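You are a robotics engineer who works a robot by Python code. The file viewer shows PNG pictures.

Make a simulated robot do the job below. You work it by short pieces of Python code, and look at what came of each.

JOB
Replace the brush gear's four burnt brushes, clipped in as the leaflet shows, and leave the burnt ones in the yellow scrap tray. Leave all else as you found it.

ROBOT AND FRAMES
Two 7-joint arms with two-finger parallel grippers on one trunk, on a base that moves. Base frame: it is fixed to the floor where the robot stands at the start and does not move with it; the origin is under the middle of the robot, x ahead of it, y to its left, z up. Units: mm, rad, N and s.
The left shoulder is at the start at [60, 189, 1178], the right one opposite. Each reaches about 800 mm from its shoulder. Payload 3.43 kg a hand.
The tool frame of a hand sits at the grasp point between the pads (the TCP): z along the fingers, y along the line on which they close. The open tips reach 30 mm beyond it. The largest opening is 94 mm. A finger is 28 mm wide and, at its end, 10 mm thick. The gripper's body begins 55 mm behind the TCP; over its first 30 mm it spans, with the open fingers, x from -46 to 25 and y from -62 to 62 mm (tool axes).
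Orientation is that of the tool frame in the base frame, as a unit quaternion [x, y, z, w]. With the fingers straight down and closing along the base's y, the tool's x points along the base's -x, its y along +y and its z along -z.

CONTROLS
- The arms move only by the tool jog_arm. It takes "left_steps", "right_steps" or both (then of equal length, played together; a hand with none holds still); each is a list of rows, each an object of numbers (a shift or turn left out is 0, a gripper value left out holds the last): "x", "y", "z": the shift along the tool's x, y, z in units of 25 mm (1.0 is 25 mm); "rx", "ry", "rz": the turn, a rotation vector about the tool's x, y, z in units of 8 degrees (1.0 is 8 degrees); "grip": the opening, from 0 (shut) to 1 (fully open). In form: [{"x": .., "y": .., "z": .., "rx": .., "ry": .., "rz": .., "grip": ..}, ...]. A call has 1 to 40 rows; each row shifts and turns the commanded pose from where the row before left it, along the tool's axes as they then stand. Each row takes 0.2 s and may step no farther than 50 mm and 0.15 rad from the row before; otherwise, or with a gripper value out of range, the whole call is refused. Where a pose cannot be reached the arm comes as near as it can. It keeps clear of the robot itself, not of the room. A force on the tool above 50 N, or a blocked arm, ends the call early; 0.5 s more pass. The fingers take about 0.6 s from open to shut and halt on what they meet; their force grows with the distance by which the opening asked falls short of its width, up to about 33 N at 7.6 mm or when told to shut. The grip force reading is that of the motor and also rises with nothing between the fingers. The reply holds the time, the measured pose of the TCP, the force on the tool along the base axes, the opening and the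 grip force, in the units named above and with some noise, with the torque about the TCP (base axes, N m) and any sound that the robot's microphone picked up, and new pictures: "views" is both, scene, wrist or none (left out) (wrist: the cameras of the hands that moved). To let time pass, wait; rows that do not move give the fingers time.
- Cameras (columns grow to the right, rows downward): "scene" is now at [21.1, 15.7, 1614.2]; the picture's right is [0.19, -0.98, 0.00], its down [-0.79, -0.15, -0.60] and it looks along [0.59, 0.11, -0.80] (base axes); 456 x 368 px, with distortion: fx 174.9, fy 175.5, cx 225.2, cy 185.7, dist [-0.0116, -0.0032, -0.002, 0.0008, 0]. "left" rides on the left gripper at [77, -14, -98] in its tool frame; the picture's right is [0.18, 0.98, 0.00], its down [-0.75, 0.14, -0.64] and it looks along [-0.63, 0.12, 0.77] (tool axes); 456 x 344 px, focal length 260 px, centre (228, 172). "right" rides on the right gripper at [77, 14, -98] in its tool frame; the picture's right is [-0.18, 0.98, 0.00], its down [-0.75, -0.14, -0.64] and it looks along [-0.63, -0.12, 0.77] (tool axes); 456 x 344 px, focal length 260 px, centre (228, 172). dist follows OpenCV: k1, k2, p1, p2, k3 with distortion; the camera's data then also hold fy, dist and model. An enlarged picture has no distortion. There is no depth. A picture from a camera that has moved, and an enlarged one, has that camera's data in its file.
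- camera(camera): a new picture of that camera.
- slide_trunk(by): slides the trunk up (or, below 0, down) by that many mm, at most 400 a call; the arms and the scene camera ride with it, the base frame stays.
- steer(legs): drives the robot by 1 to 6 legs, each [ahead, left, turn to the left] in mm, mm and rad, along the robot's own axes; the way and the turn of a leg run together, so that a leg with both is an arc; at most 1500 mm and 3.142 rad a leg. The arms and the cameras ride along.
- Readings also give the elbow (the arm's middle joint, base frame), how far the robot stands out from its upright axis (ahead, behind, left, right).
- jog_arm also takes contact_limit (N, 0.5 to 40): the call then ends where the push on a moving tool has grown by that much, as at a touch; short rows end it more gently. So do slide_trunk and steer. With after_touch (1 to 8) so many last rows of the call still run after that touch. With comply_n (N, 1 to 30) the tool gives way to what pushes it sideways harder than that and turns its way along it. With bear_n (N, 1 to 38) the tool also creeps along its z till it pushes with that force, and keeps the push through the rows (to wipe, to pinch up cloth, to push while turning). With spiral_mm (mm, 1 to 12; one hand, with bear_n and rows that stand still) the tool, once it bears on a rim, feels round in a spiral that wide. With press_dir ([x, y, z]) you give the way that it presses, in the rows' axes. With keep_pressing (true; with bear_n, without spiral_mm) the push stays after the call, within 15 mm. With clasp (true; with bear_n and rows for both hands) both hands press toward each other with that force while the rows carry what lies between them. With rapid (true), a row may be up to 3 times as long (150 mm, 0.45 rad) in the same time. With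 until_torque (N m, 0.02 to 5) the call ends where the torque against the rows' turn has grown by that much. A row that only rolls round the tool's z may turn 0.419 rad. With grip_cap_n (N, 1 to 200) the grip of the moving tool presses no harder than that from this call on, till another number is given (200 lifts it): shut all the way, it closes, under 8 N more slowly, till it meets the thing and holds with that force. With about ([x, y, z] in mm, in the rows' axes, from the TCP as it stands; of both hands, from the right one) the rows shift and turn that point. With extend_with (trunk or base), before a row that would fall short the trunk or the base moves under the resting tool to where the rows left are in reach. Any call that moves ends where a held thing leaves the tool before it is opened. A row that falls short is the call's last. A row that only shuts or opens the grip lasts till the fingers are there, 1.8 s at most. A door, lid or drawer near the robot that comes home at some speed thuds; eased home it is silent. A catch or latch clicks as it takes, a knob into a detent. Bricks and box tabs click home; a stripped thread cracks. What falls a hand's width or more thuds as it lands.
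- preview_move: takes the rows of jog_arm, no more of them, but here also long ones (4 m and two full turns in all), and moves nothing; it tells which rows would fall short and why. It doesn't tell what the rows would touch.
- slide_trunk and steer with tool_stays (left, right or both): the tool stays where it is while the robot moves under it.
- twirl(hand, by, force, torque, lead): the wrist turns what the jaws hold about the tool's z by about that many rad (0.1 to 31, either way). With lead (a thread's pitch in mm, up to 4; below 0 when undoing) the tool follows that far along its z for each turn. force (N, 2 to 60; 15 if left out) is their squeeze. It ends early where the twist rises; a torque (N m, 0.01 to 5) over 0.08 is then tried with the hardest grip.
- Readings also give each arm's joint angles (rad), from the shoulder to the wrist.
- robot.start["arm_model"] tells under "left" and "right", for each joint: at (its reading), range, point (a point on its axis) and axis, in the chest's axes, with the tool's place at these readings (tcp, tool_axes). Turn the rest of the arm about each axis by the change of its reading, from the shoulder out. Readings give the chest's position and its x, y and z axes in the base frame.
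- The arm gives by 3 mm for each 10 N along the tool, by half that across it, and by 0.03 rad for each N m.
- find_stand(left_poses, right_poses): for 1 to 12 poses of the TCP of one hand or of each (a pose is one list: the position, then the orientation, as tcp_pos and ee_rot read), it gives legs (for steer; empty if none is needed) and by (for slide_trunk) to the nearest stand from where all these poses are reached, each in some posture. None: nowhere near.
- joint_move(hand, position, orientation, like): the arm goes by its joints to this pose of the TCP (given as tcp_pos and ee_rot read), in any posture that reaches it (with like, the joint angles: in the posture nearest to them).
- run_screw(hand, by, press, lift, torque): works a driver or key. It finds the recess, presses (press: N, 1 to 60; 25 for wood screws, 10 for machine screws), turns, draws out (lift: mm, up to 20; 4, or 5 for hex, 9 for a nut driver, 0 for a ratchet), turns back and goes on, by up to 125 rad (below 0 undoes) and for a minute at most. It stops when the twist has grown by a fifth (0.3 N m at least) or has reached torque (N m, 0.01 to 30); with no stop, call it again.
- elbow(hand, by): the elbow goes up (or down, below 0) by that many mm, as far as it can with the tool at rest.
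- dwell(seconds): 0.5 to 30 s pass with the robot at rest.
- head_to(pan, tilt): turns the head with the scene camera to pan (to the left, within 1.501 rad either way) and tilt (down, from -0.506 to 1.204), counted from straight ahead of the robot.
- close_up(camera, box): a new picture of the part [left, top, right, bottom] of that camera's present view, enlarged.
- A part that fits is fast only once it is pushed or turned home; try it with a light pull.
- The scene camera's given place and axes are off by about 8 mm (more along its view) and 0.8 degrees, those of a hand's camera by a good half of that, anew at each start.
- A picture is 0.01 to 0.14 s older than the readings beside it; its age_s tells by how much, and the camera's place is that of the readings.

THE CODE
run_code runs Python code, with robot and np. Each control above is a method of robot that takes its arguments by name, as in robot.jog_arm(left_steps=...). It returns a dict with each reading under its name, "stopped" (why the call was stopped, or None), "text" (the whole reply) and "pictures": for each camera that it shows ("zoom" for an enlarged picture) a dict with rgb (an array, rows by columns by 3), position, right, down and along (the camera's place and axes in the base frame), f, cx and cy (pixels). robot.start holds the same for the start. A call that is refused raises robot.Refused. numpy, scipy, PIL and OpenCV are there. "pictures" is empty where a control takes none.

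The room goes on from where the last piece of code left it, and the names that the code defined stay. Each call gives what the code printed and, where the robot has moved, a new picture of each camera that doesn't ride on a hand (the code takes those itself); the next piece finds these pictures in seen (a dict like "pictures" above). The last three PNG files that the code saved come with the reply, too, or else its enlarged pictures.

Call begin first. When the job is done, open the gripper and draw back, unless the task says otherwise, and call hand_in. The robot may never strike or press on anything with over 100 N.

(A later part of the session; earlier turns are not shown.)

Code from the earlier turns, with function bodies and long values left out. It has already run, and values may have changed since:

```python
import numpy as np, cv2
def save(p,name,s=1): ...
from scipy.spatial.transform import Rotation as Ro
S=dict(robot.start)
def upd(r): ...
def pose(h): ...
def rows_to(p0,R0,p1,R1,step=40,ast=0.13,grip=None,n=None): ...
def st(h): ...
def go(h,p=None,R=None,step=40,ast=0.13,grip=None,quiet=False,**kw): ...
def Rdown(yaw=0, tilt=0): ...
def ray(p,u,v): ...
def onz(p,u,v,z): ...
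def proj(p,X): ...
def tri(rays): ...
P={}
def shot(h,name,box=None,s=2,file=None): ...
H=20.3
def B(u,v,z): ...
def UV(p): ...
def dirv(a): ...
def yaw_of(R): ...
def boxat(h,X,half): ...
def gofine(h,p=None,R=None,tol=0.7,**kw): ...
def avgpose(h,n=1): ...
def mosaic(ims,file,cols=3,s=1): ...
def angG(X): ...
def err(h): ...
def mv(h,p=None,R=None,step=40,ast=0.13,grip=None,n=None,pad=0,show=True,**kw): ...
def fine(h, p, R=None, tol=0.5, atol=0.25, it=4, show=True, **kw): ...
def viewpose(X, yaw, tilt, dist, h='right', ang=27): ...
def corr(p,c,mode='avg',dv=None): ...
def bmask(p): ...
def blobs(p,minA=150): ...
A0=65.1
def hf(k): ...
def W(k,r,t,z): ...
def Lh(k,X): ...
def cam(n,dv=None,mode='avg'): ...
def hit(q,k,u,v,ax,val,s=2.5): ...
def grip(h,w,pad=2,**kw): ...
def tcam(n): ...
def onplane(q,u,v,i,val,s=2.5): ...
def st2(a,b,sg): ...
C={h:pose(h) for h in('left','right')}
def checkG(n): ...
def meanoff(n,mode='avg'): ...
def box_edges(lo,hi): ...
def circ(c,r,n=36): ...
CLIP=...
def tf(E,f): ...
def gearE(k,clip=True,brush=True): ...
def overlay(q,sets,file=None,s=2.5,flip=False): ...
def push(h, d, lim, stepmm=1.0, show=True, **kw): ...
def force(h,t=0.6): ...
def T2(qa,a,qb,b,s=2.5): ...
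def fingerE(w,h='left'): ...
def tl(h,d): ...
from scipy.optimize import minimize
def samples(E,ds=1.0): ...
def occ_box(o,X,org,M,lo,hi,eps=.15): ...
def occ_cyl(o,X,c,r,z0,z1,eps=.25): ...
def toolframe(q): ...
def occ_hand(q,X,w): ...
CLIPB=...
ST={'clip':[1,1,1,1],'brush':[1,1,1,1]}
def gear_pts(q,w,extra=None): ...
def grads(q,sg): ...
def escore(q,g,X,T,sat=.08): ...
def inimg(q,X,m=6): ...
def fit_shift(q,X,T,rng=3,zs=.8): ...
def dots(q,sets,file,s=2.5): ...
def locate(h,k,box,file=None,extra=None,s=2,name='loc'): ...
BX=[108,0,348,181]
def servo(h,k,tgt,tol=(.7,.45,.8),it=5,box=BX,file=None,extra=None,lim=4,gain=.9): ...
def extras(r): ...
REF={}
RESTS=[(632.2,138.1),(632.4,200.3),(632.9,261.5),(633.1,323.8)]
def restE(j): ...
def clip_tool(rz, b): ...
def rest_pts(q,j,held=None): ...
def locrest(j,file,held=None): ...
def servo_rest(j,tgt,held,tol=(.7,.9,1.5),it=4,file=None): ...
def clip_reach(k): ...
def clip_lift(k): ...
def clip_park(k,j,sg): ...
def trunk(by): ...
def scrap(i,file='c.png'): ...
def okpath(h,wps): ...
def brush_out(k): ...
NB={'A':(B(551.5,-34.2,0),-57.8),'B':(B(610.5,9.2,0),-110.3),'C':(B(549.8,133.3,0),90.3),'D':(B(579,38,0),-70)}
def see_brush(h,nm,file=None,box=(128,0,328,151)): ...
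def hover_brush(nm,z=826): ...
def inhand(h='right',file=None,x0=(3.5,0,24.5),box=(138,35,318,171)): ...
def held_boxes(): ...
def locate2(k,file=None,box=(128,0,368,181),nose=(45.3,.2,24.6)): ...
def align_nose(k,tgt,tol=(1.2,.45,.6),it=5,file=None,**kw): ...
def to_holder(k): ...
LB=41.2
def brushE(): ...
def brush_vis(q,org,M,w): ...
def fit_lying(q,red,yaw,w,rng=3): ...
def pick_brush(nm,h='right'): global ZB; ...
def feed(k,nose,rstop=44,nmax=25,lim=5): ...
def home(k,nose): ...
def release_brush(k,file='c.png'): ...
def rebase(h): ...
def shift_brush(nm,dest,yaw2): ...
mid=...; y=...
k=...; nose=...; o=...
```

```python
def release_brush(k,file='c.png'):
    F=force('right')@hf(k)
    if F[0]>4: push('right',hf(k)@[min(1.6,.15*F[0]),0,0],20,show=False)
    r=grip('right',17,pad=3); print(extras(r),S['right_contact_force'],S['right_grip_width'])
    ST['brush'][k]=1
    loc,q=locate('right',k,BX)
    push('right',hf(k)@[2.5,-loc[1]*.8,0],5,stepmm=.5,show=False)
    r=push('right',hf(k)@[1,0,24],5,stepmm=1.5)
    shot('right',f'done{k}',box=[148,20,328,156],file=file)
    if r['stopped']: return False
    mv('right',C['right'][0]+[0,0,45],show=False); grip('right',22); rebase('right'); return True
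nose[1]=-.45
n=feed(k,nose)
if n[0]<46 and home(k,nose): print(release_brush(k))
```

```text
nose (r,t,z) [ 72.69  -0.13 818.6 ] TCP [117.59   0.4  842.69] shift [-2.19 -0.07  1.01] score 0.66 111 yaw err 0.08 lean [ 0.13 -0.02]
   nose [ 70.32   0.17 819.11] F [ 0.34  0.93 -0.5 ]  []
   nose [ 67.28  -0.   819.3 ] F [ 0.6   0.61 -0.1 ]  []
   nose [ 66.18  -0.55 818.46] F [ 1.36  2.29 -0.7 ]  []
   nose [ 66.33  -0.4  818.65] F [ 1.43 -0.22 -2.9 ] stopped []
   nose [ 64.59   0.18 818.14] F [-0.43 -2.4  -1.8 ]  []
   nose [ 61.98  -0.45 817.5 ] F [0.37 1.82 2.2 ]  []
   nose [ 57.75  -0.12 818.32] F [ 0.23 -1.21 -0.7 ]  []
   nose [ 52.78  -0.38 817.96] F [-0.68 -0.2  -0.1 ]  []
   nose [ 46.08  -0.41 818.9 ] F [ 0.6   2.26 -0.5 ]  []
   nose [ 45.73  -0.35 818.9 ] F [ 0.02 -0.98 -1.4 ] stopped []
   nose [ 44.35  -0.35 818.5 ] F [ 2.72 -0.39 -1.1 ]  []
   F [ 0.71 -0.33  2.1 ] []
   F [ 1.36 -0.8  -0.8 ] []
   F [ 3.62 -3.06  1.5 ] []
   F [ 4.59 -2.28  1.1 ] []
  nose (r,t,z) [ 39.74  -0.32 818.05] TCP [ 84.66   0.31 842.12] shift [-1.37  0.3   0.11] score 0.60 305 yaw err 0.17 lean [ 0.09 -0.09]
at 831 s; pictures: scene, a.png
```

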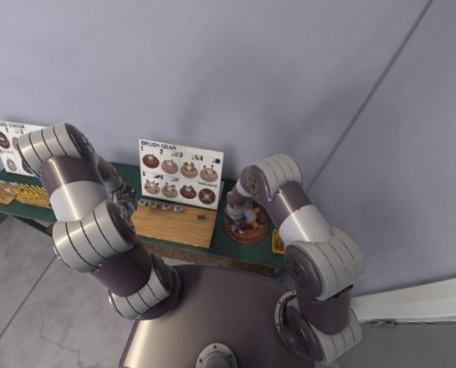

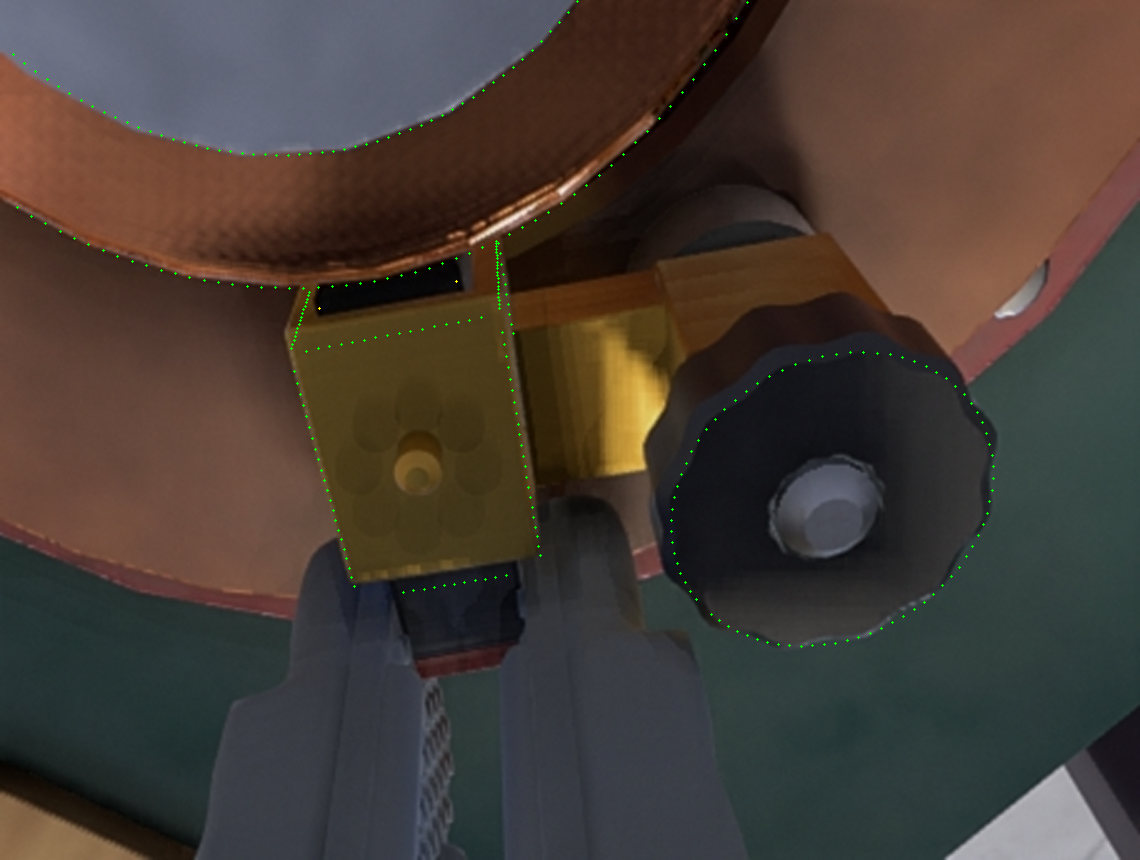

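```python
r=push('right',hf(k)@[-1.2,-.3,0],10,stepmm=.4,show=False); print(force('right')@hf(k)); n=locate2(k,nose=nose)
if release_brush(k,'a.png'):
    mv('right',B(600,-60,910),Rdown(50),show=False)
    if hover_brush('B'):
        _sb=see_brush
        if pick_brush('B'):
            o,M=inhand(file='b.png',x0=(3.5,0,ZB)); nose=o+M@[LB,0,0]; nose[2]=(ZB+nose[2])/2; print(nose)
            k=2
            if to_holder(k): n=align_nose(k,(72,-.1,818.2),file='c.png',nose=nose); print(S['right_joint angles'])
overlay(P['done1'],[],'a.png',2);
```

```text
[ 7.89  0.58 -0.3 ]
  nose (r,t,z) [ 39.58  -0.24 818.72] TCP [ 84.4    0.24 842.98] shift [-1.1  -0.33  0.34] score 0.60 305 yaw err 0.08 lean [0.34 0.07]
[] [-0.3, 3.8, -1.1] 16.9
  seen TCP (r,t,z) [ 84.31  -0.86 841.91] reading [ 82.29  -1.35 843.1 ] shift [ 1.37 -1.08  1.29] score 0.61 324 yaw err 0.12 lean [-0.1  -0.37]
right push -> [593.7  53.  867.9] F [0.0, 0.4, 0.4] T [0.0, 0.02, -0.02] w 17.5 []
right at [586.8 200.9 824.4] err [-1.44 -0.02 -1.6 ] [ 0.04 -0.16 -0.05] F [-0.8, 0.8, 0.7] w 22.7 gf 0.0 
[-0.771, 1.005, 0.36, 1.094, 0.0, 0.681, 2.162]
  red end in tool [ 3.57  1.77 46.13] dyaw 0.63 score 0.42 z 778.10
right push -> [588.4 201.7 806.8] F [0.6, 0.0, -0.5] T [0.01, 0.01, 0.03] w 22.7 []
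  red end in tool [ 2.1  -0.08 28.84] dyaw 0.20 score 0.44 z 778.10
  red end in tool [ 3.48  0.02 24.52] dyaw -0.67 score 0.46 z 778.10
right p [588.9 200.9 801.7] z [-0. -0. -1.] y [ 0.86  0.51 -0.  ] F [0.6, -0.7, 0.6] T [-0.01, 0.0, 0.05] w 11.3 gf 32.9 stop None
  in hand: red end [ 3.95 -0.64 23.93] yaw,pitch [1.46 0.01] nose [45.14  0.41 23.92] score 0.56
[45.14  0.41 24.22]
right at [622.9 -91.4 864.4] err [-0.17 -1.69 -0.6 ] [ 0.13  0.22 -0.26] F [0.8, -0.3, -0.7] w 11.3 gf 32.9 
right push -> [621.1 -88.9 844.2] F [-0.4, 0.1, 0.3] T [0.0, 0.01, 0.01] w 11.3 []
  nose (r,t,z) [ 76.56  -1.19 819.88] TCP [121.68  -1.72 844.13] shift [-2.52 -0.14  0.25] score 0.63 95 yaw err -0.27 lean [ 0.04 -0.21]
  nose (r,t,z) [ 72.46  -1.13 819.31] TCP [117.57  -1.63 843.56] shift [-1.65  0.26  0.35] score 0.66 108 yaw err -0.25 lean [ 0.05 -0.26]
  nose (r,t,z) [ 71.81  -0.47 818.04] TCP [116.93  -1.   842.29] shift [-2.55  0.57  0.15] score 0.64 115 yaw err -0.26 lean [ 0.04 -0.22]
[-0.215, 0.412, 0.754, 1.826, 0.021, 0.15, 2.555]
at 875 s; pictures: scene, b.png, c.png, a.png
```

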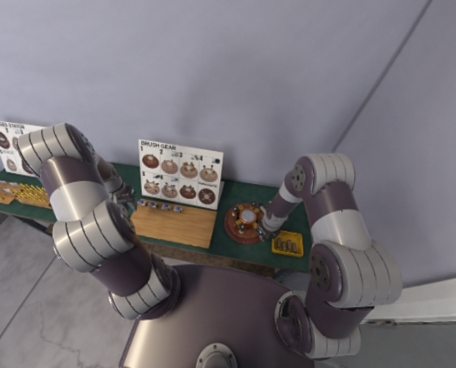

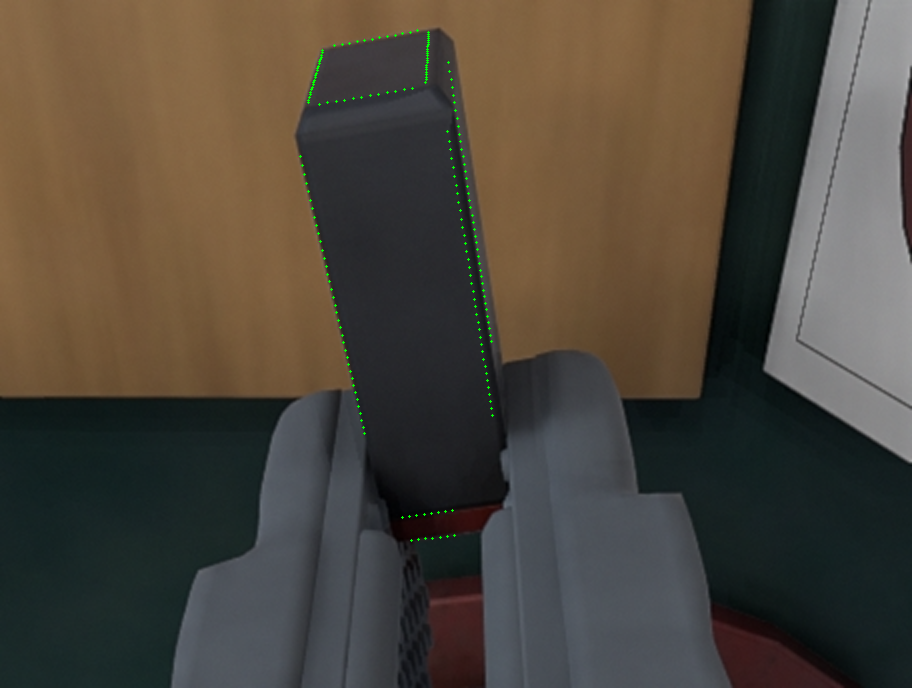

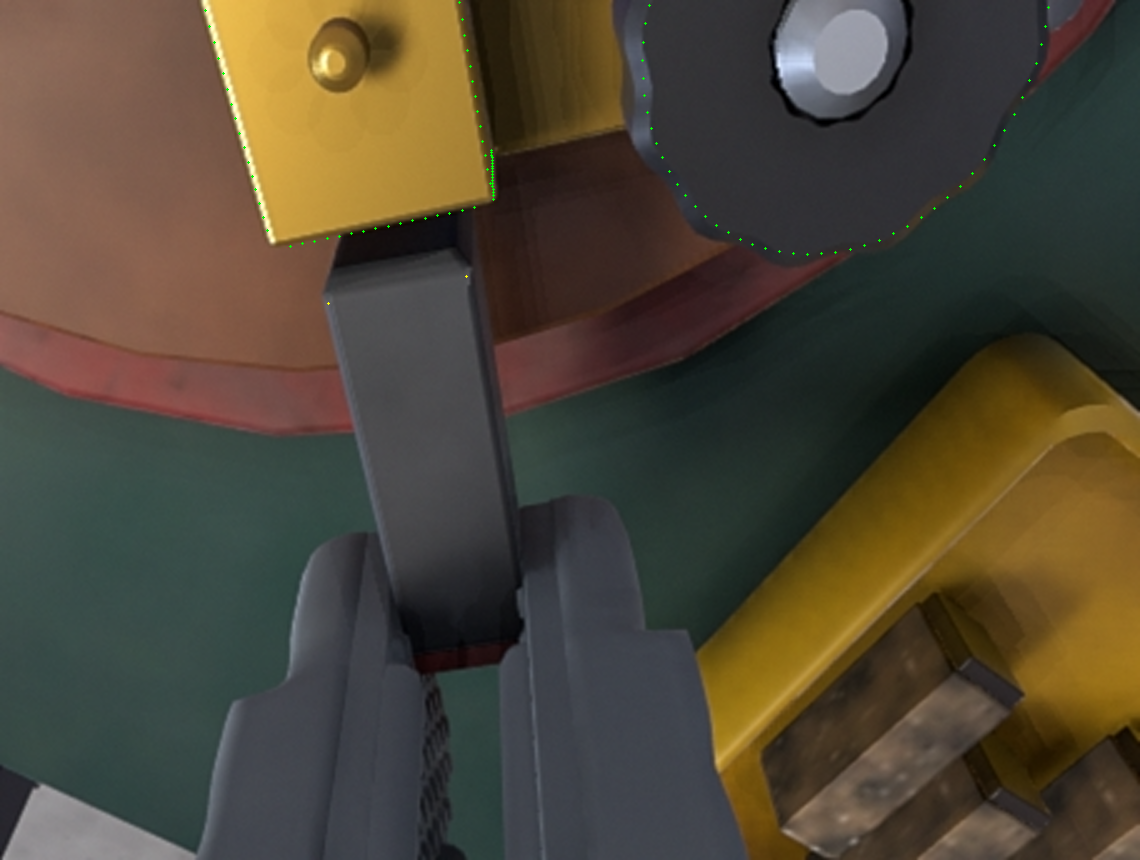

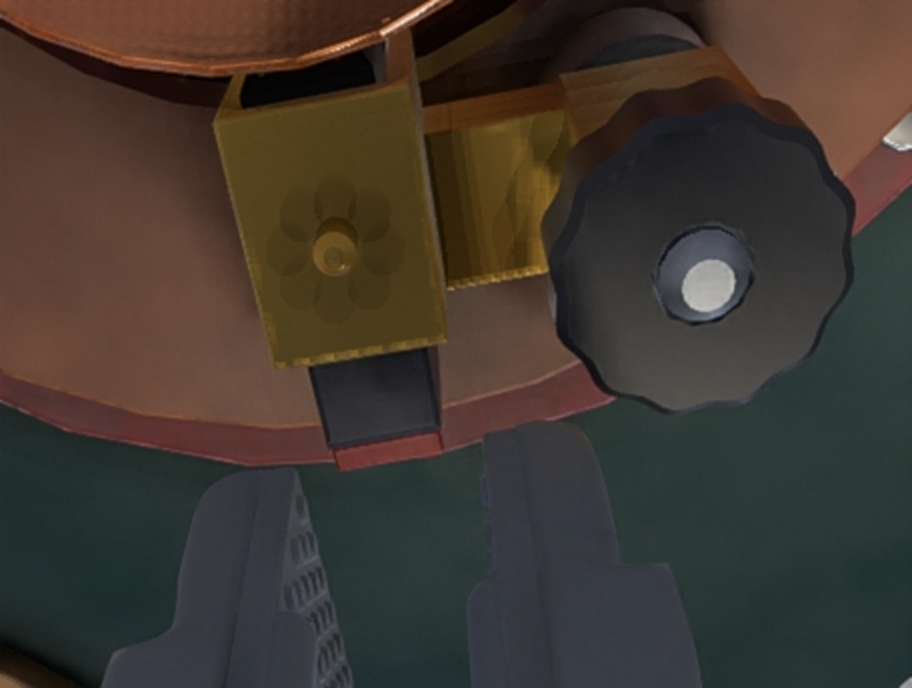

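```python
nose[1]=.55
n=feed(k,nose)
if n[0]<46:
    ok=home(k,nose)
    if not ok:
        r=push('right',hf(k)@[-1.2,0,0],10,stepmm=.4,show=False); F=force('right')@hf(k); n=locate2(k,'a.png',nose=nose); ok=n[0]<40.5 and F[0]>4.5; print(F)
    if ok: print(release_brush(k))
```

```text
nose (r,t,z) [ 71.78  -0.39 818.14] TCP [116.9   -1.06 842.39] shift [-2.54  0.56  0.1 ] score 0.64 115 yaw err -0.26 lean [ 0.04 -0.22]
   nose [ 68.43   0.89 819.22] F [-0.46 -0.43 -0.8 ]  []
   nose [ 66.74  -0.3  819.19] F [0.82 0.38 0.3 ]  []
   nose [ 64.8    0.3  818.07] F [ 0.01 -2.64  0.6 ]  []
   nose [ 62.32  -0.21 818.63] F [ 0.66  2.84 -1.2 ]  []
   nose [ 59.67  -0.21 818.57] F [0.5  0.34 0.1 ]  []
   nose [ 54.18  -0.11 818.08] F [ 0.22  1.43 -1.1 ]  []
   nose [ 48.41  -0.34 818.1 ] F [-0.19 -0.31 -0.5 ]  []
   nose [ 43.78  -0.35 818.16] F [-0.08  0.4   0.2 ]  []
   F [ 1.58  2.06 -0.4 ] []
   F [3.39 4.33 1.5 ] []
   F [5.74 1.89 2.4 ] []
   F [8.5  1.41 1.  ] []
  nose (r,t,z) [ 39.66  -0.23 818.69] TCP [ 84.54  -0.93 843.37] shift [-1.17  0.44  0.18] score 0.64 320 yaw err -0.27 lean [ 0.59 -0.16]
[] [-0.1, 1.0, 0.0] 17.1
  seen TCP (r,t,z) [ 84.82  -1.33 842.16] reading [ 82.4   -0.97 841.8 ] shift [1.21 1.67 0.4 ] score 0.63 319 yaw err -0.23 lean [ 0.72 -0.19]
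right push -> [638.  -61.3 868.3] F [-0.5, 0.0, -0.7] T [-0.01, 0.01, 0.01] w 17.6 []
True
at 918 s; pictures: scene, a.png, c.png
```

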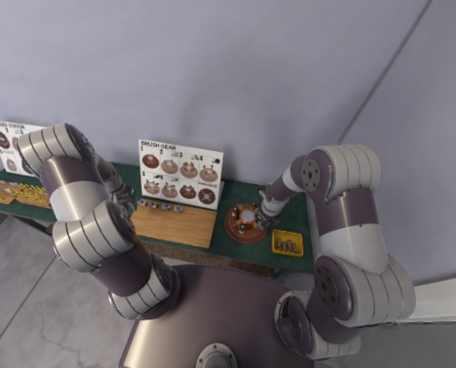

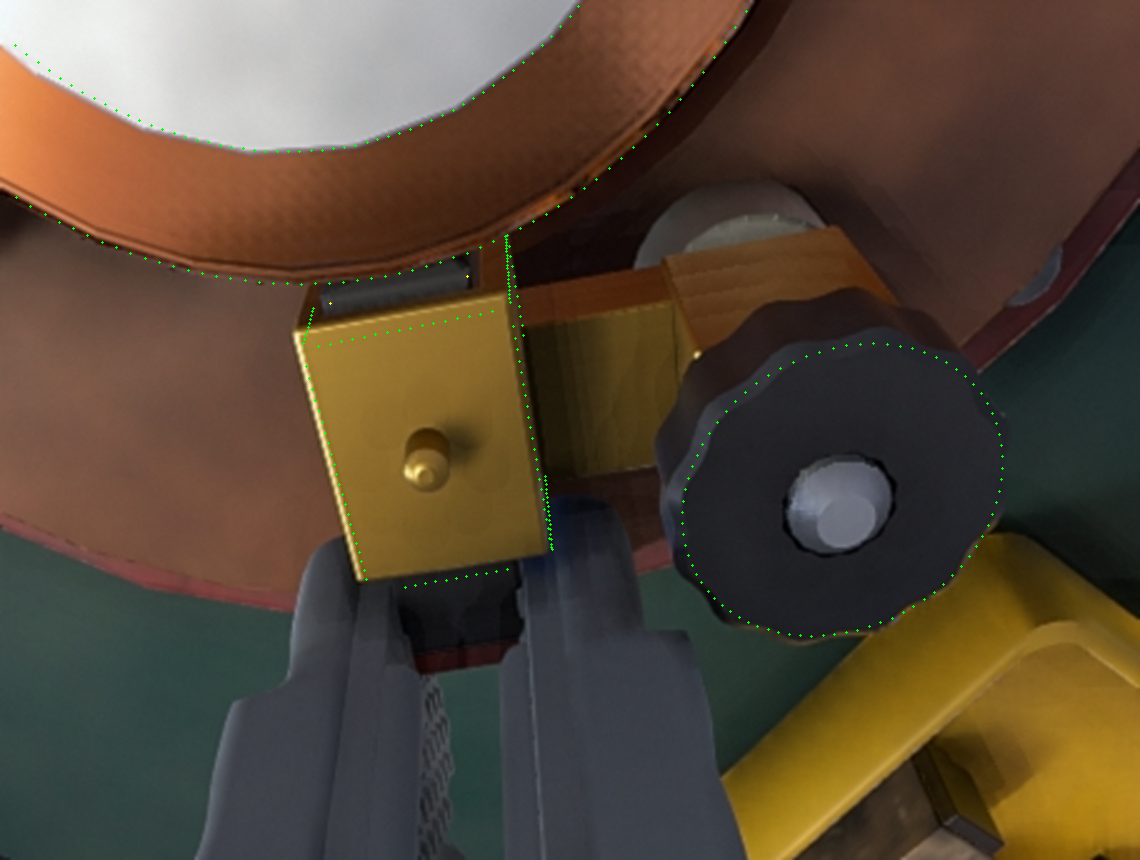

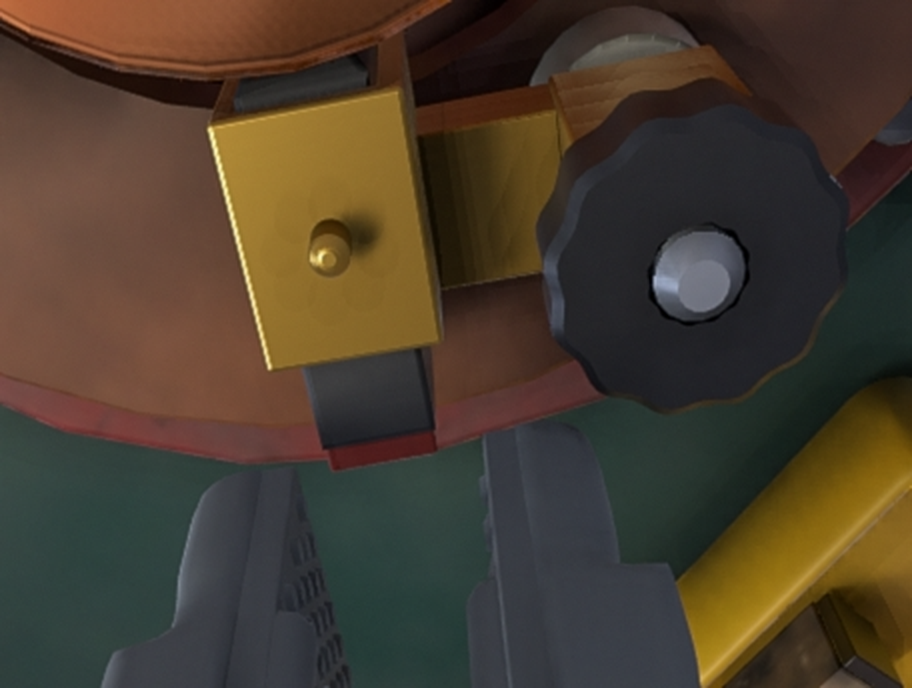

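```python
mv('right',B(580,-330,930),Rdown(-40),show=False); mv('right',B(570,-425,930),Rdown(H))
trunk(50); rebase('left'); rebase('right')
CE=box_edges(*CLIPB[0])+[e for e in box_edges(*CLIP[1]) if not(e[0][2]==e[1][2]==825.7 and e[0][0]==e[1][0])]+box_edges(*CLIP[2])+circ((56.2,0,834.2),2.6,24)
CS,CT=samples(CE,.6)
FL=np.diag([-1,1,-1.])
def clip_fit(n,ref0,w,rng=3,yawr=(0,),file=None):
    # returns the TCP's place in the clip's own (seated) axes; height is taken as given
    q=tcam(n)
    def pz(x):
        M=FL@Ro.from_euler('z',x[2],degrees=True).as_matrix(); c=np.array([68,0,0.]); ref=np.array(ref0)+[x[0],x[1],0]
        return FL@(c-ref)-M@c,M
    o,M=pz(np.zeros(3)); X=o+CS@M.T; m=occ_hand(q,X,w)
    for b in CLIPB: m|=occ_box(q['position'],X,o,M,*b,eps=.05)
    v=~m&inimg(q,X); Xs,Ts=CS[v],CT[v]
    def sc(x,g): o,M=pz(x); return escore(q,g,o+Xs@M.T,Ts@M.T,sat=.1)
    g=grads(q,2); best=max((sc([a,b,c],g),a,b,c) for a in np.arange(-rng,rng+.1,.5) for b in np.arange(-rng,rng+.1,.5) for c in yawr)
    x=np.array(best[1:],float); g=grads(q,1.3)
    s=minimize(lambda x:-sc(x,g)+.002*x[2]**2,x,method='Nelder-Mead',options=dict(initial_simplex=x+np.r_[np.zeros((1,3)),np.eye(3)*.4],xatol=.02,fatol=1e-4))
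    o,M=pz(s.x)
    if file: dots(q,[(o+Xs@M.T,(0,255,0))],file,2.5)
    ref=np.array(ref0)+[s.x[0],s.x[1],0]; print('  TCP in clip axes',ref,'clip yaw %.2f'%s.x[2],'score %.2f'%-s.fun); return ref,s.x[2]
def held_clip(ref):
    def f(n='loc'):
        org,M=toolframe(cam(n)); return [(org,M,((ref[0]-hi[0],lo[1]-ref[1],ref[2]-hi[2]),(ref[0]-lo[0],hi[1]-ref[1],ref[2]-lo[2]))) for lo,hi in CLIPB]
    return f
def locate_h(k,ref,file=None,name=None,show=True):
    if name is None: shot('left','loc',box=BX); name='loc'
    q=cam(name); X,T=gear_pts(q,10.7,held_clip(ref)(name)); d,sc,Xf=fit_shift(q,X,T); org,M=toolframe(q)
    if file: dots(q,[(Xf,(0,255,0))],file,2.5)
    loc=Lh(k,org-d)
    if show: print('  TCP',loc,'clip off seat',loc-ref,'score %.2f'%sc,'yaw err %.2f'%((yaw_of(Ro.from_matrix(M))-A0-90*k+180)%360-180),'lean',np.degrees((M[:,2]@hf(k))[:2]))
    return loc
BIAS={}
for k in range(4):
    a,_=clip_fit(f'c{k}seat',REF[k],10.7,rng=1.5); b=locate_h(k,REF[k],name=f'c{k}seat',show=False); BIAS[k]=b-a; print(k,REF[k],b,BIAS[k])
PARK={2:(0,-1),3:(1,-1),0:(2,1),1:(3,1)}
def over_clip(k,file='a.png'):
    j,sg=PARK[k]; grip('left',20)
    mv('left',B(RESTS[j][0],RESTS[j][1]+sg*7.5,905),Rdown(H+90*sg),step=30,show=False)
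    mv('left',B(RESTS[j][0],RESTS[j][1]+sg*7.5,845),step=15,pad=3)
    e=B(RESTS[j][0],RESTS[j][1]+sg*7.5,843)-pose('left')[0]; push('left',e,4,show=False); upd(robot.dwell(seconds=.5))
    return look_clip(file)
def look_clip(file=None,rng=3):
    p=shot('left','cl',box=BX); z=toolframe(cam('cl'))[0][2]
    return clip_fit('cl',(70.2,0,z+41.8),S['left_grip_width'],rng=rng,yawr=(-2,0,2),file=file)
over_clip(2)
```

```text
right at [ 681.4 -202.1  929.5] err [-0.64 -1.25 -0.5 ] [-0.23 -0.04 -0.02] F [0.1, 0.1, 0.5] w 22.6 gf 0.1 
trunk [253.0, -88.1, 1183.1] None [ 0.75 -4.13 -0.1 ] [ 0.36 -1.85 -1.  ]
  TCP in clip axes [ 71.13  -0.   865.8 ] clip yaw 0.09 score 0.72
0 [ 70.14  -0.15 865.8 ] [ 70.05   0.08 865.41] [-1.09  0.09 -0.4 ]
  TCP in clip axes [ 71.9   -0.28 866.52] clip yaw -0.55 score 0.60
1 [ 70.4   -0.43 866.52] [ 70.44  -0.36 866.22] [-1.46 -0.09 -0.3 ]
  TCP in clip axes [ 71.35  -0.22 866.56] clip yaw 1.21 score 0.74
2 [ 70.44   0.04 866.56] [ 70.18  -0.25 867.19] [-1.17 -0.04  0.63]
  TCP in clip axes [ 71.15  -0.15 865.49] clip yaw 0.17 score 0.73
3 [ 70.03  -0.14 865.49] [ 70.01  -0.15 865.36] [-1.14  0.   -0.13]
left at [548.3 340.7 846.2] err [ 0.68 -1.12  1.2 ] [ 0.03 -0.16 -0.1 ] F [0.4, 0.4, -0.4] w 20.5 gf 0.1 
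  TCP in clip axes [ 69.49  -0.58 884.39] clip yaw 0.47 score 0.69
at 934 s; pictures: scene, a.png
```

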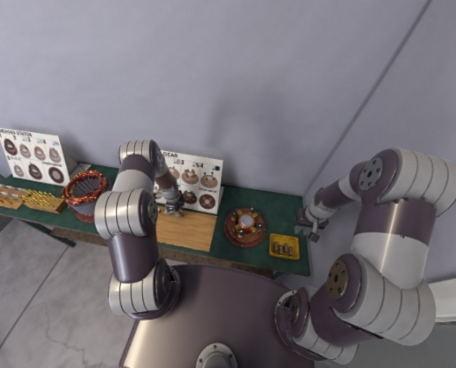

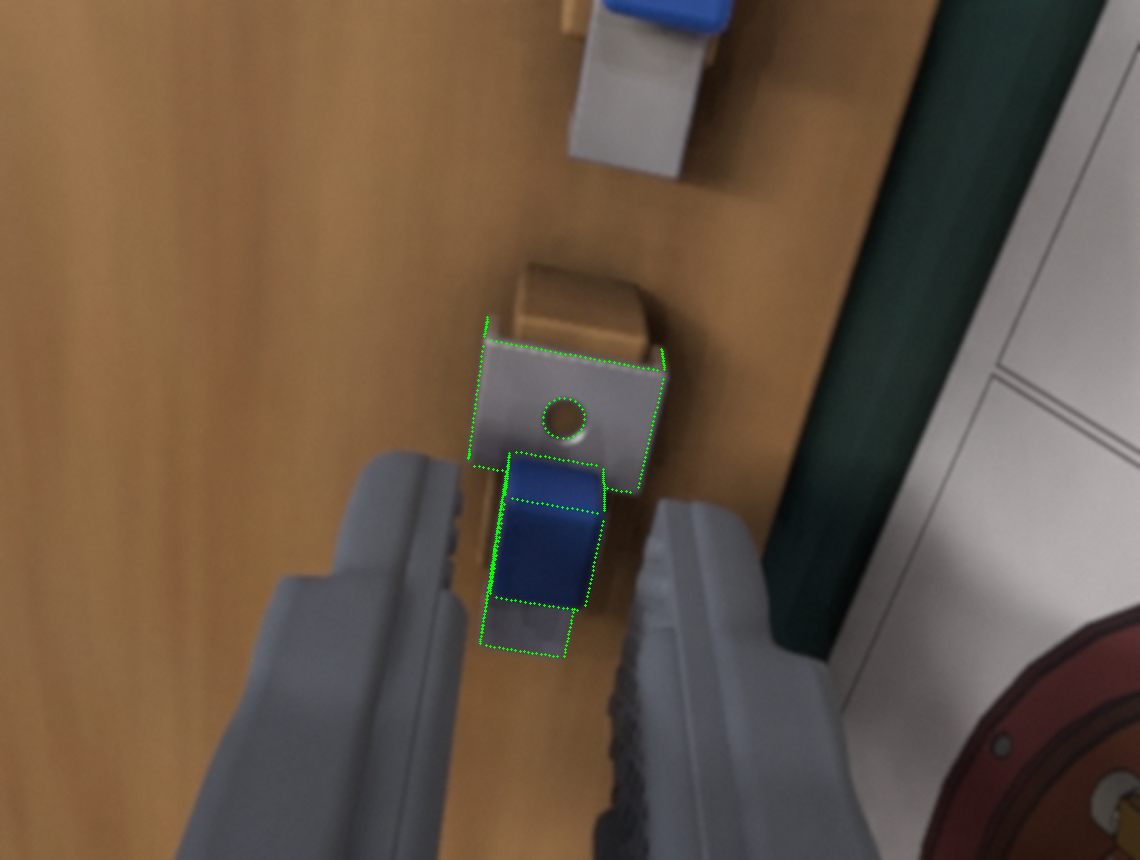

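```python
def take_clip(k):
    ref,cy=look_clip()
    push('left',tl('left',[ref[0]-71.3,-ref[1],0]),4,show=False)
    r=push('left',[0,0,867-ref[2]],4,stepmm=1.2); upd(robot.dwell(seconds=.5))
    if r['stopped']: return None
    for i in range(3):
        ref,cy=look_clip(); e=np.array([ref[0]-71.3,-ref[1],ref[2]-866.3])
        if (np.abs(e)<[1,.7,1]).all() or i==2: break
        push('left',tl('left',e*.8),4,show=False); upd(robot.dwell(seconds=.5))
    grip('left',0,pad=3); st('left')
    if not 9<S['left_grip_width']<12.5: return None
    r=push('left',[0,0,22],5,stepmm=1.2)
    shot('left','cl',box=BX); ref,cy=clip_fit('cl',ref,10.7,rng=1.5,file='b.png')
    if r['stopped']: return None
    mv('left',C['left'][0]+[0,0,68],show=False); rebase('left')
    return ref+[-1.2,0,0]
def servo_clip(k,ref,dz,tol=(.55,.35,1.5),it=6,file=None):
    for i in range(it):
        loc=locate_h(k,ref,file); e=ref+[0,0,dz]-loc
        if (np.abs(e)<tol).all() or i==it-1: break
        e[np.abs(e)<np.array(tol)*.6]=0
        r=push('left',hf(k)@e*.7,3,show=False)
        if r['stopped']: print('touch!')
        upd(robot.dwell(seconds=.5))
    return loc-ref
def clip_to(k,ref):
    mv('left',W(k,ref[0],ref[1],918),Rdown(A0+90*k),step=30,show=False); rebase('left')
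    mv('left',W(k,ref[0],ref[1],ref[2]+28),Rdown(A0+90*k),step=12,pad=2)
    servo_clip(k,ref,26,tol=(1,1,2.5),it=3)
    r=push('left',[0,0,-10],3); upd(robot.dwell(seconds=.5))
    return servo_clip(k,ref,15,file='c.png')
k=2; ref=take_clip(k)
if ref is not None: print(clip_to(k,ref))
```

```text
TCP in clip axes [ 69.49  -0.58 884.39] clip yaw 0.46 score 0.69
left push -> [549.  340.2 822.5] F [-0.8, 0.0, -0.6] T [0.04, 0.03, 0.01] w 20.5 []
  TCP in clip axes [ 72.99  -0.87 865.01] clip yaw 0.31 score 0.70
  TCP in clip axes [ 71.64  -0.09 865.34] clip yaw 1.11 score 0.68
left p [549.7 342.1 823.1] z [ 0.  0. -1.] y [0.94 0.35 0.  ] F [0.5, -0.7, -0.2] T [-0.02, -0.03, -0.04] w 11.0 gf 33.2 stop None
left push -> [549.1 343.  847.9] F [0.1, 0.5, 0.2] T [0.03, -0.03, 0.0] w 11.0 []
  TCP in clip axes [ 71.77   0.02 865.34] clip yaw 0.20 score 0.72
left at [641.9 -43.8 893.8] err [-1.58  1.99  0.46] [-0.   -0.   -0.01] F [-1.0, -0.4, -0.5] w 11.0 gf 33.0 
  TCP [ 71.3   -2.06 893.76] clip off seat [ 0.73 -2.08 28.42] score 0.70 yaw err 0.06 lean [ 0.1  -0.01]
  TCP [ 70.68  -0.26 892.02] clip off seat [ 0.11 -0.28 26.68] score 0.71 yaw err 0.11 lean [0.07 0.01]
left push -> [642.4 -45.4 882.4] F [-0.9, 0.7, -0.2] T [0.01, 0.02, 0.0] w 11.0 []
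  TCP [ 71.95  -0.79 882.59] clip off seat [ 1.38 -0.81 17.25] score 0.70 yaw err 0.08 lean [ 0.09 -0.  ]
  TCP [ 70.66   0.11 879.78] clip off seat [ 0.09  0.09 14.44] score 0.70 yaw err 0.09 lean [0.02 0.03]
[ 0.09  0.09 14.44]
at 957 s; pictures: scene, b.png, c.png
```

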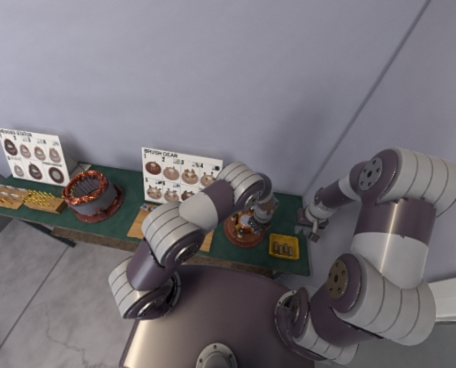

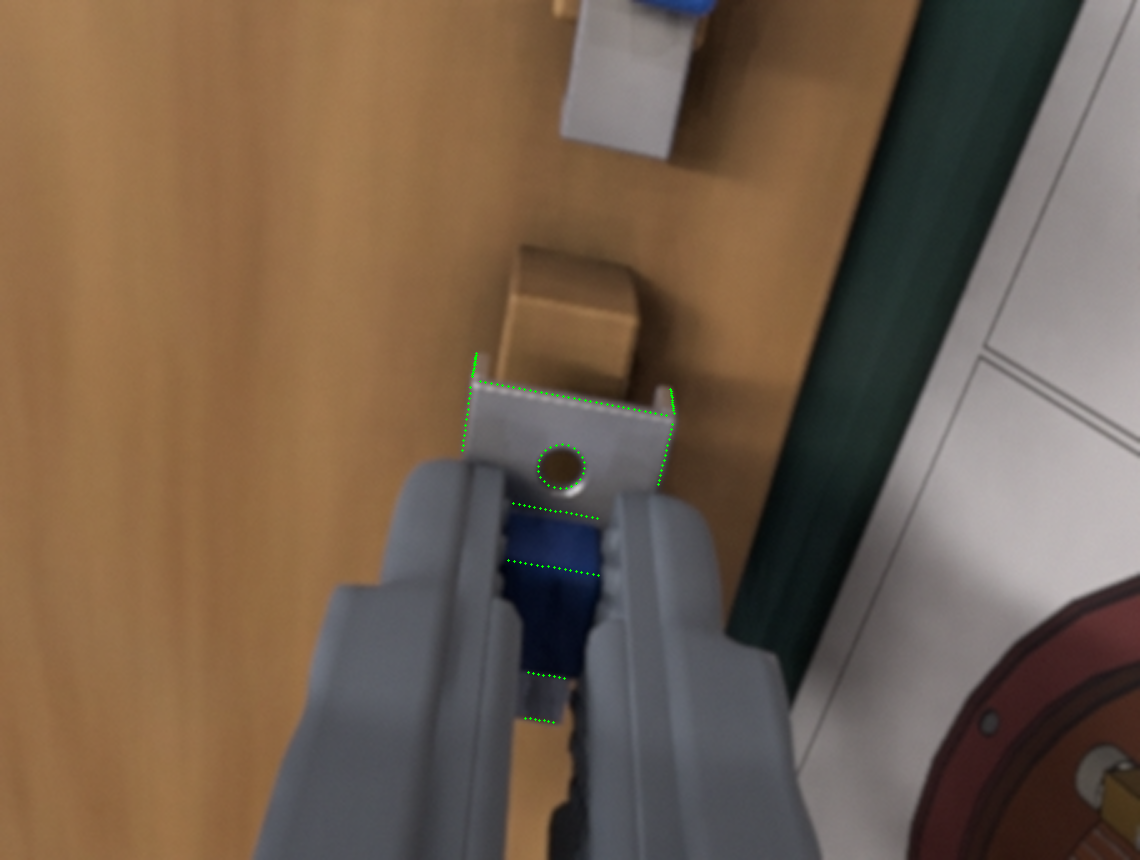

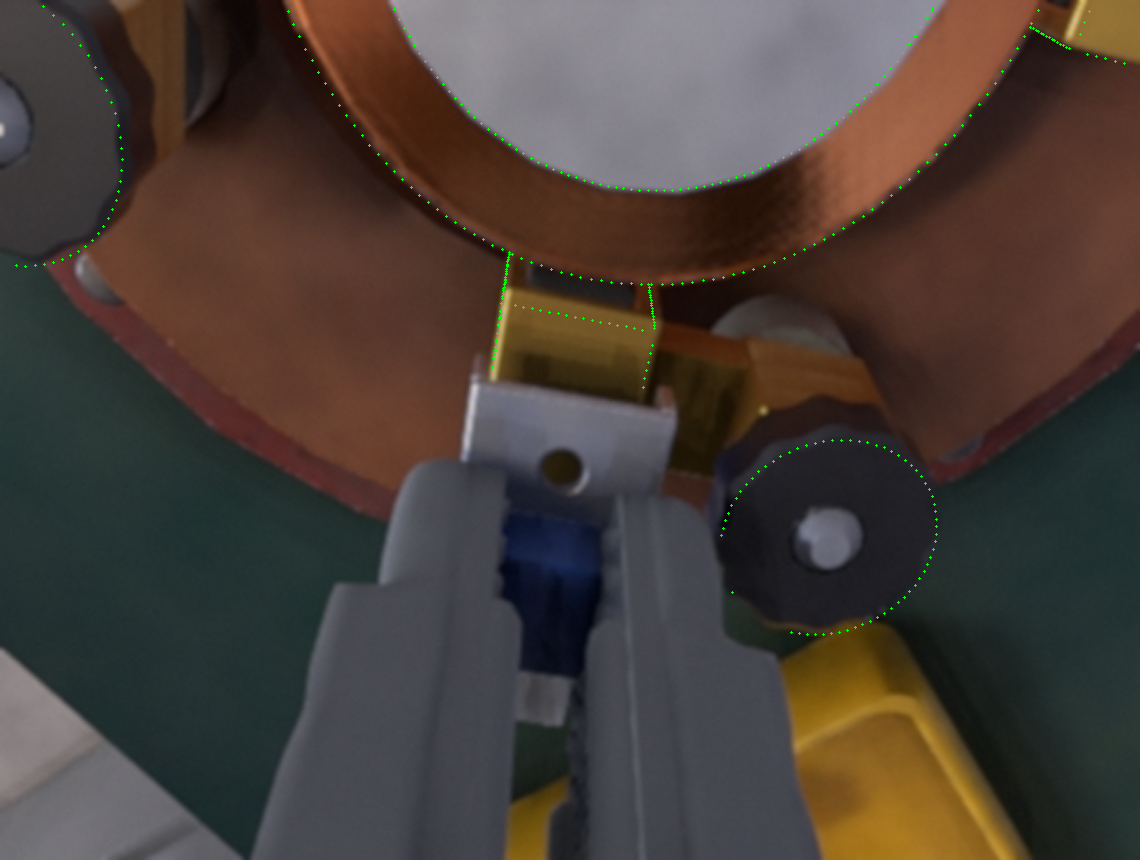

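```python
def lower_clip(k,ref,nmax=14):
    off=locate_h(k,ref,show=False)-ref; F=np.zeros(3); stall=0
    for i in range(nmax):
        c=np.where(np.abs(off[:2])>[.35,.25],-.6*off[:2],0)
        c=np.where(np.abs(F[:2])>1.5,.2*F[:2],c); c=np.clip(c,-1,1)
        dz=min(2.5,max(off[2]+.3,1))
        if (np.abs(off[:2])>[1,.7]).any() and off[2]>5: dz=0
        r=push('left',hf(k)@[c[0],c[1],-dz],4,stepmm=.4,show=False); F=force('left')@hf(k)
        o0=off; off=locate_h(k,ref,show=False)-ref; heard=[e for e in extras(r) if 'heard' in e]
        print('   off',off,'F',F,'stopped' if r['stopped'] else '',heard)
        stall=stall+1 if (dz>0 and o0[2]-off[2]<.4) else 0
        if heard or F[2]>5 or stall>=3: break
    shot('left','g',box=[178,60,278,135],file='b.png'); return off
off=lower_clip(k,ref)
```

```text
off [ 0.11 -0.04 12.02] F [-0.19 -0.31  0.  ]  []
   off [-0.82  0.6   8.66] F [ 0.26 -0.32  0.  ]  []
   off [-0.06 -1.37  7.18] F [-0.53  0.19 -0.2 ]  []
   off [0.21 0.16 6.39] F [-0.78  0.74 -0.7 ]  []
   off [ 0.36 -0.22  5.26] F [-1.53 -1.7   0.  ]  []
   off [ 0.31 -0.39  0.61] F [-0.66  0.47 -0.1 ]  []
   off [ 0.13 -0.09  0.13] F [-0.52 -2.67  1.9 ] stopped ['heard: snap']
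at 972 s; pictures: scene, b.png
```

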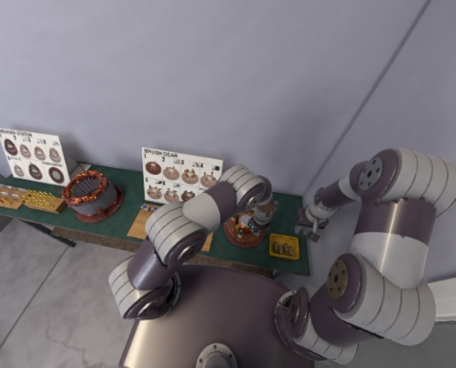

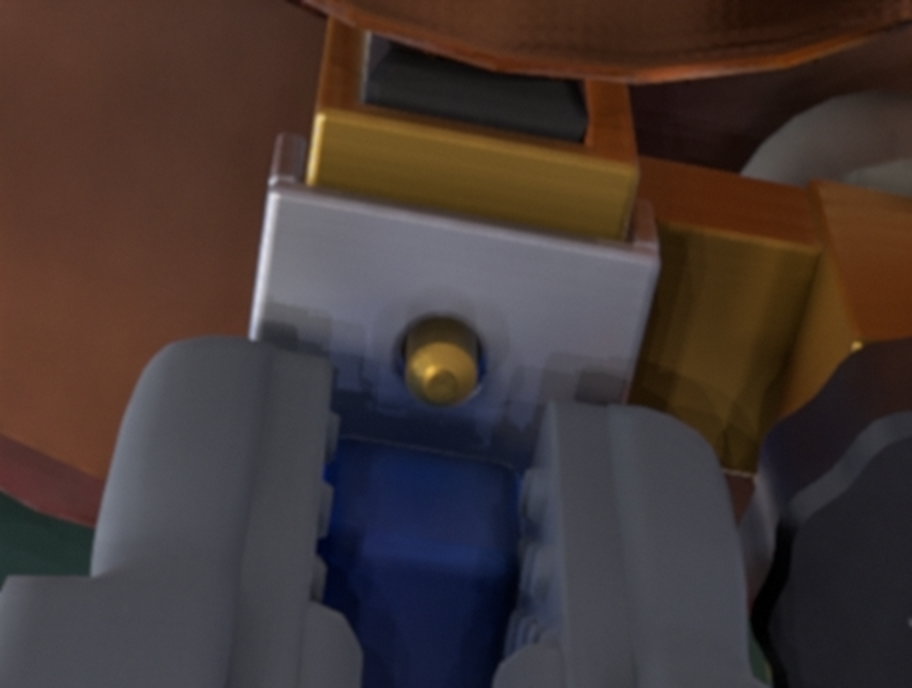

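```python
def finish_clip(k,ref,file='c.png'):
    F=force('left')@hf(k); c=np.clip(.15*F[:2],-.5,.5)
    r=push('left',hf(k)@[c[0],c[1],-2.5],7,stepmm=.3,show=False); F=force('left')@hf(k); print('  press',F,[e for e in extras(r) if 'heard' in e]); locate_h(k,ref)
    if F[2]>3: push('left',[0,0,min(2,.2*F[2])],20,stepmm=.5,show=False); print('  eased',force('left')@hf(k),[e for e in extras(r) if 'heard' in e])
    r=grip('left',16.5,pad=3); print('  ',extras(r),S['left_contact_force'],S['left_grip_width'])
    ST['clip'][k]=1
    loc,q=locate('left',k,BX)
    if abs(loc[1]+.2)>.5: push('left',hf(k)@[0,-(loc[1]+.2)*.8,0],4,stepmm=.4,show=False)
    r=push('left',[0,0,18],4,stepmm=1.2)
    shot('left',f'cdone{k}',box=[163,45,293,143],file=file)
    if r['stopped']: return False
    mv('left',C['left'][0]+[0,0,32],show=False); rebase('left'); return True
print(finish_clip(k,ref))
```

```text
press [ 0.63 -4.45  6.5 ] []
  TCP [ 70.61  -0.1  865.68] clip off seat [ 0.04 -0.12  0.34] score 0.69 yaw err 0.29 lean [ 0.04 -0.1 ]
  eased [-0.78 -2.12  1.5 ] []
   [] [-1.4, 0.3, -0.3] 16.7
  seen TCP (r,t,z) [ 70.95   0.13 864.15] reading [ 68.77   1.08 864.2 ] shift [0.79 1.64 0.02] score 0.67 458 yaw err -0.13 lean [-0.06 -0.2 ]
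left push -> [645.4 -44.5 881.1] F [-0.7, 0.3, -0.9] T [0.01, -0.01, 0.05] w 16.7 []
True
at 982 s; pictures: scene, c.png
```

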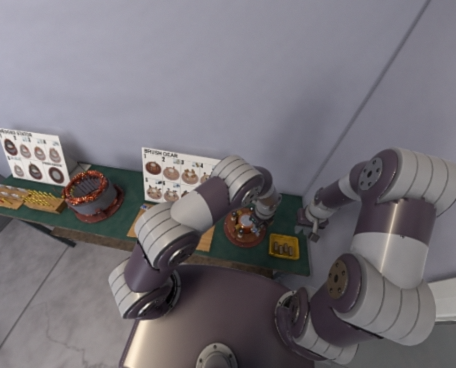

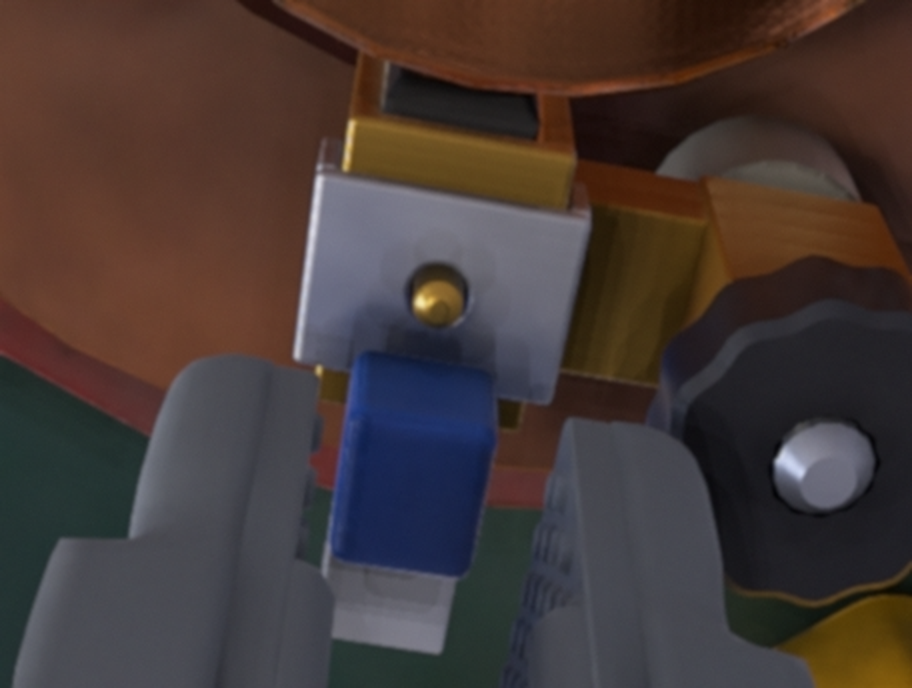

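```python
k=3; over_clip(k,None); ref=take_clip(k)
if ref is not None:
    print(clip_to(k,ref)); off=lower_clip(k,ref)
```

```text
left at [525.7 401.6 843.3] err [-0.53  1.37 -1.7 ] [-0.09  0.07 -0.1 ] F [-0.1, 0.9, 0.0] w 19.6 gf 0.1 
  TCP in clip axes [ 72.73  -1.86 884.23] clip yaw 0.20 score 0.72
  TCP in clip axes [ 72.72  -1.85 884.23] clip yaw 0.19 score 0.72
left push -> [527.3 399.6 827.3] F [0.9, 0.2, -0.4] T [-0.01, -0.01, 0.01] w 19.6 []
  TCP in clip axes [ 71.72  -1.29 868.85] clip yaw 0.21 score 0.71
  TCP in clip axes [ 71.43  -1.07 866.34] clip yaw 1.46 score 0.70
  TCP in clip axes [ 70.79   1.24 867.32] clip yaw 1.20 score 0.70
left p [530.2 402.4 825.5] z [-0. -0. -1.] y [ 0.94  0.35 -0.  ] F [-1.2, -0.8, 0.1] T [-0.02, 0.11, 0.0] w 10.7 gf 32.9 stop None
left push -> [529.3 400.6 847.3] F [0.4, -0.3, -0.3] T [0.01, -0.03, -0.01] w 10.7 []
  TCP in clip axes [ 71.05  -0.03 867.32] clip yaw 1.19 score 0.71
left at [735.7 -12.2 897.3] err [-0.82 -0.99  1.98] [-0.25 -0.06  0.08] F [0.1, 0.9, 0.2] w 10.7 gf 32.6 
  TCP [ 71.79  -0.79 897.54] clip off seat [ 1.93 -0.77 30.23] score 0.66 yaw err 0.07 lean [ 0.27 -0.14]
  TCP [ 70.5    1.29 893.21] clip off seat [ 0.65  1.31 25.9 ] score 0.70 yaw err 0.06 lean [ 0.25 -0.14]
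  TCP [ 70.36  -0.72 892.67] clip off seat [ 0.51 -0.69 25.36] score 0.68 yaw err 0.05 lean [ 0.27 -0.15]
left push -> [735.4 -10.5 883.6] F [0.1, 0.4, 0.6] T [0.03, 0.01, -0.01] w 10.6 []
  TCP [ 70.59  -0.01 883.25] clip off seat [ 0.74  0.02 15.94] score 0.69 yaw err 0.02 lean [ 0.27 -0.08]
  TCP [ 69.69   0.13 881.86] clip off seat [-0.17  0.16 14.54] score 0.68 yaw err 0.02 lean [ 0.2 -0.1]
[-0.17  0.16 14.54]
   off [ 1.22  0.43 11.8 ] F [-0.59 -0.16  1.1 ]  []
   off [ 0.52  0.18 11.75] F [ 0.34 -0.5   0.  ]  []
   off [-0.24 -0.33  9.76] F [-0.03 -1.12 -0.3 ]  []
   off [0.15 0.03 7.66] F [-1.03 -0.15  0.2 ]  []
   off [ 0.05 -0.49  4.07] F [0.07 1.03 0.4 ]  []
   off [-0.19 -0.55  0.93] F [ 0.38  0.62 -0.9 ]  []
   off [-0.32 -0.59  0.14] F [ 0.42  0.52 -0.7 ]  []
   off [-0.06 -0.13 -1.16] F [ 0.85 -3.02 -1.6 ] stopped ['heard: snap']
at 1034 s; pictures: scene, c.png, b.png
```

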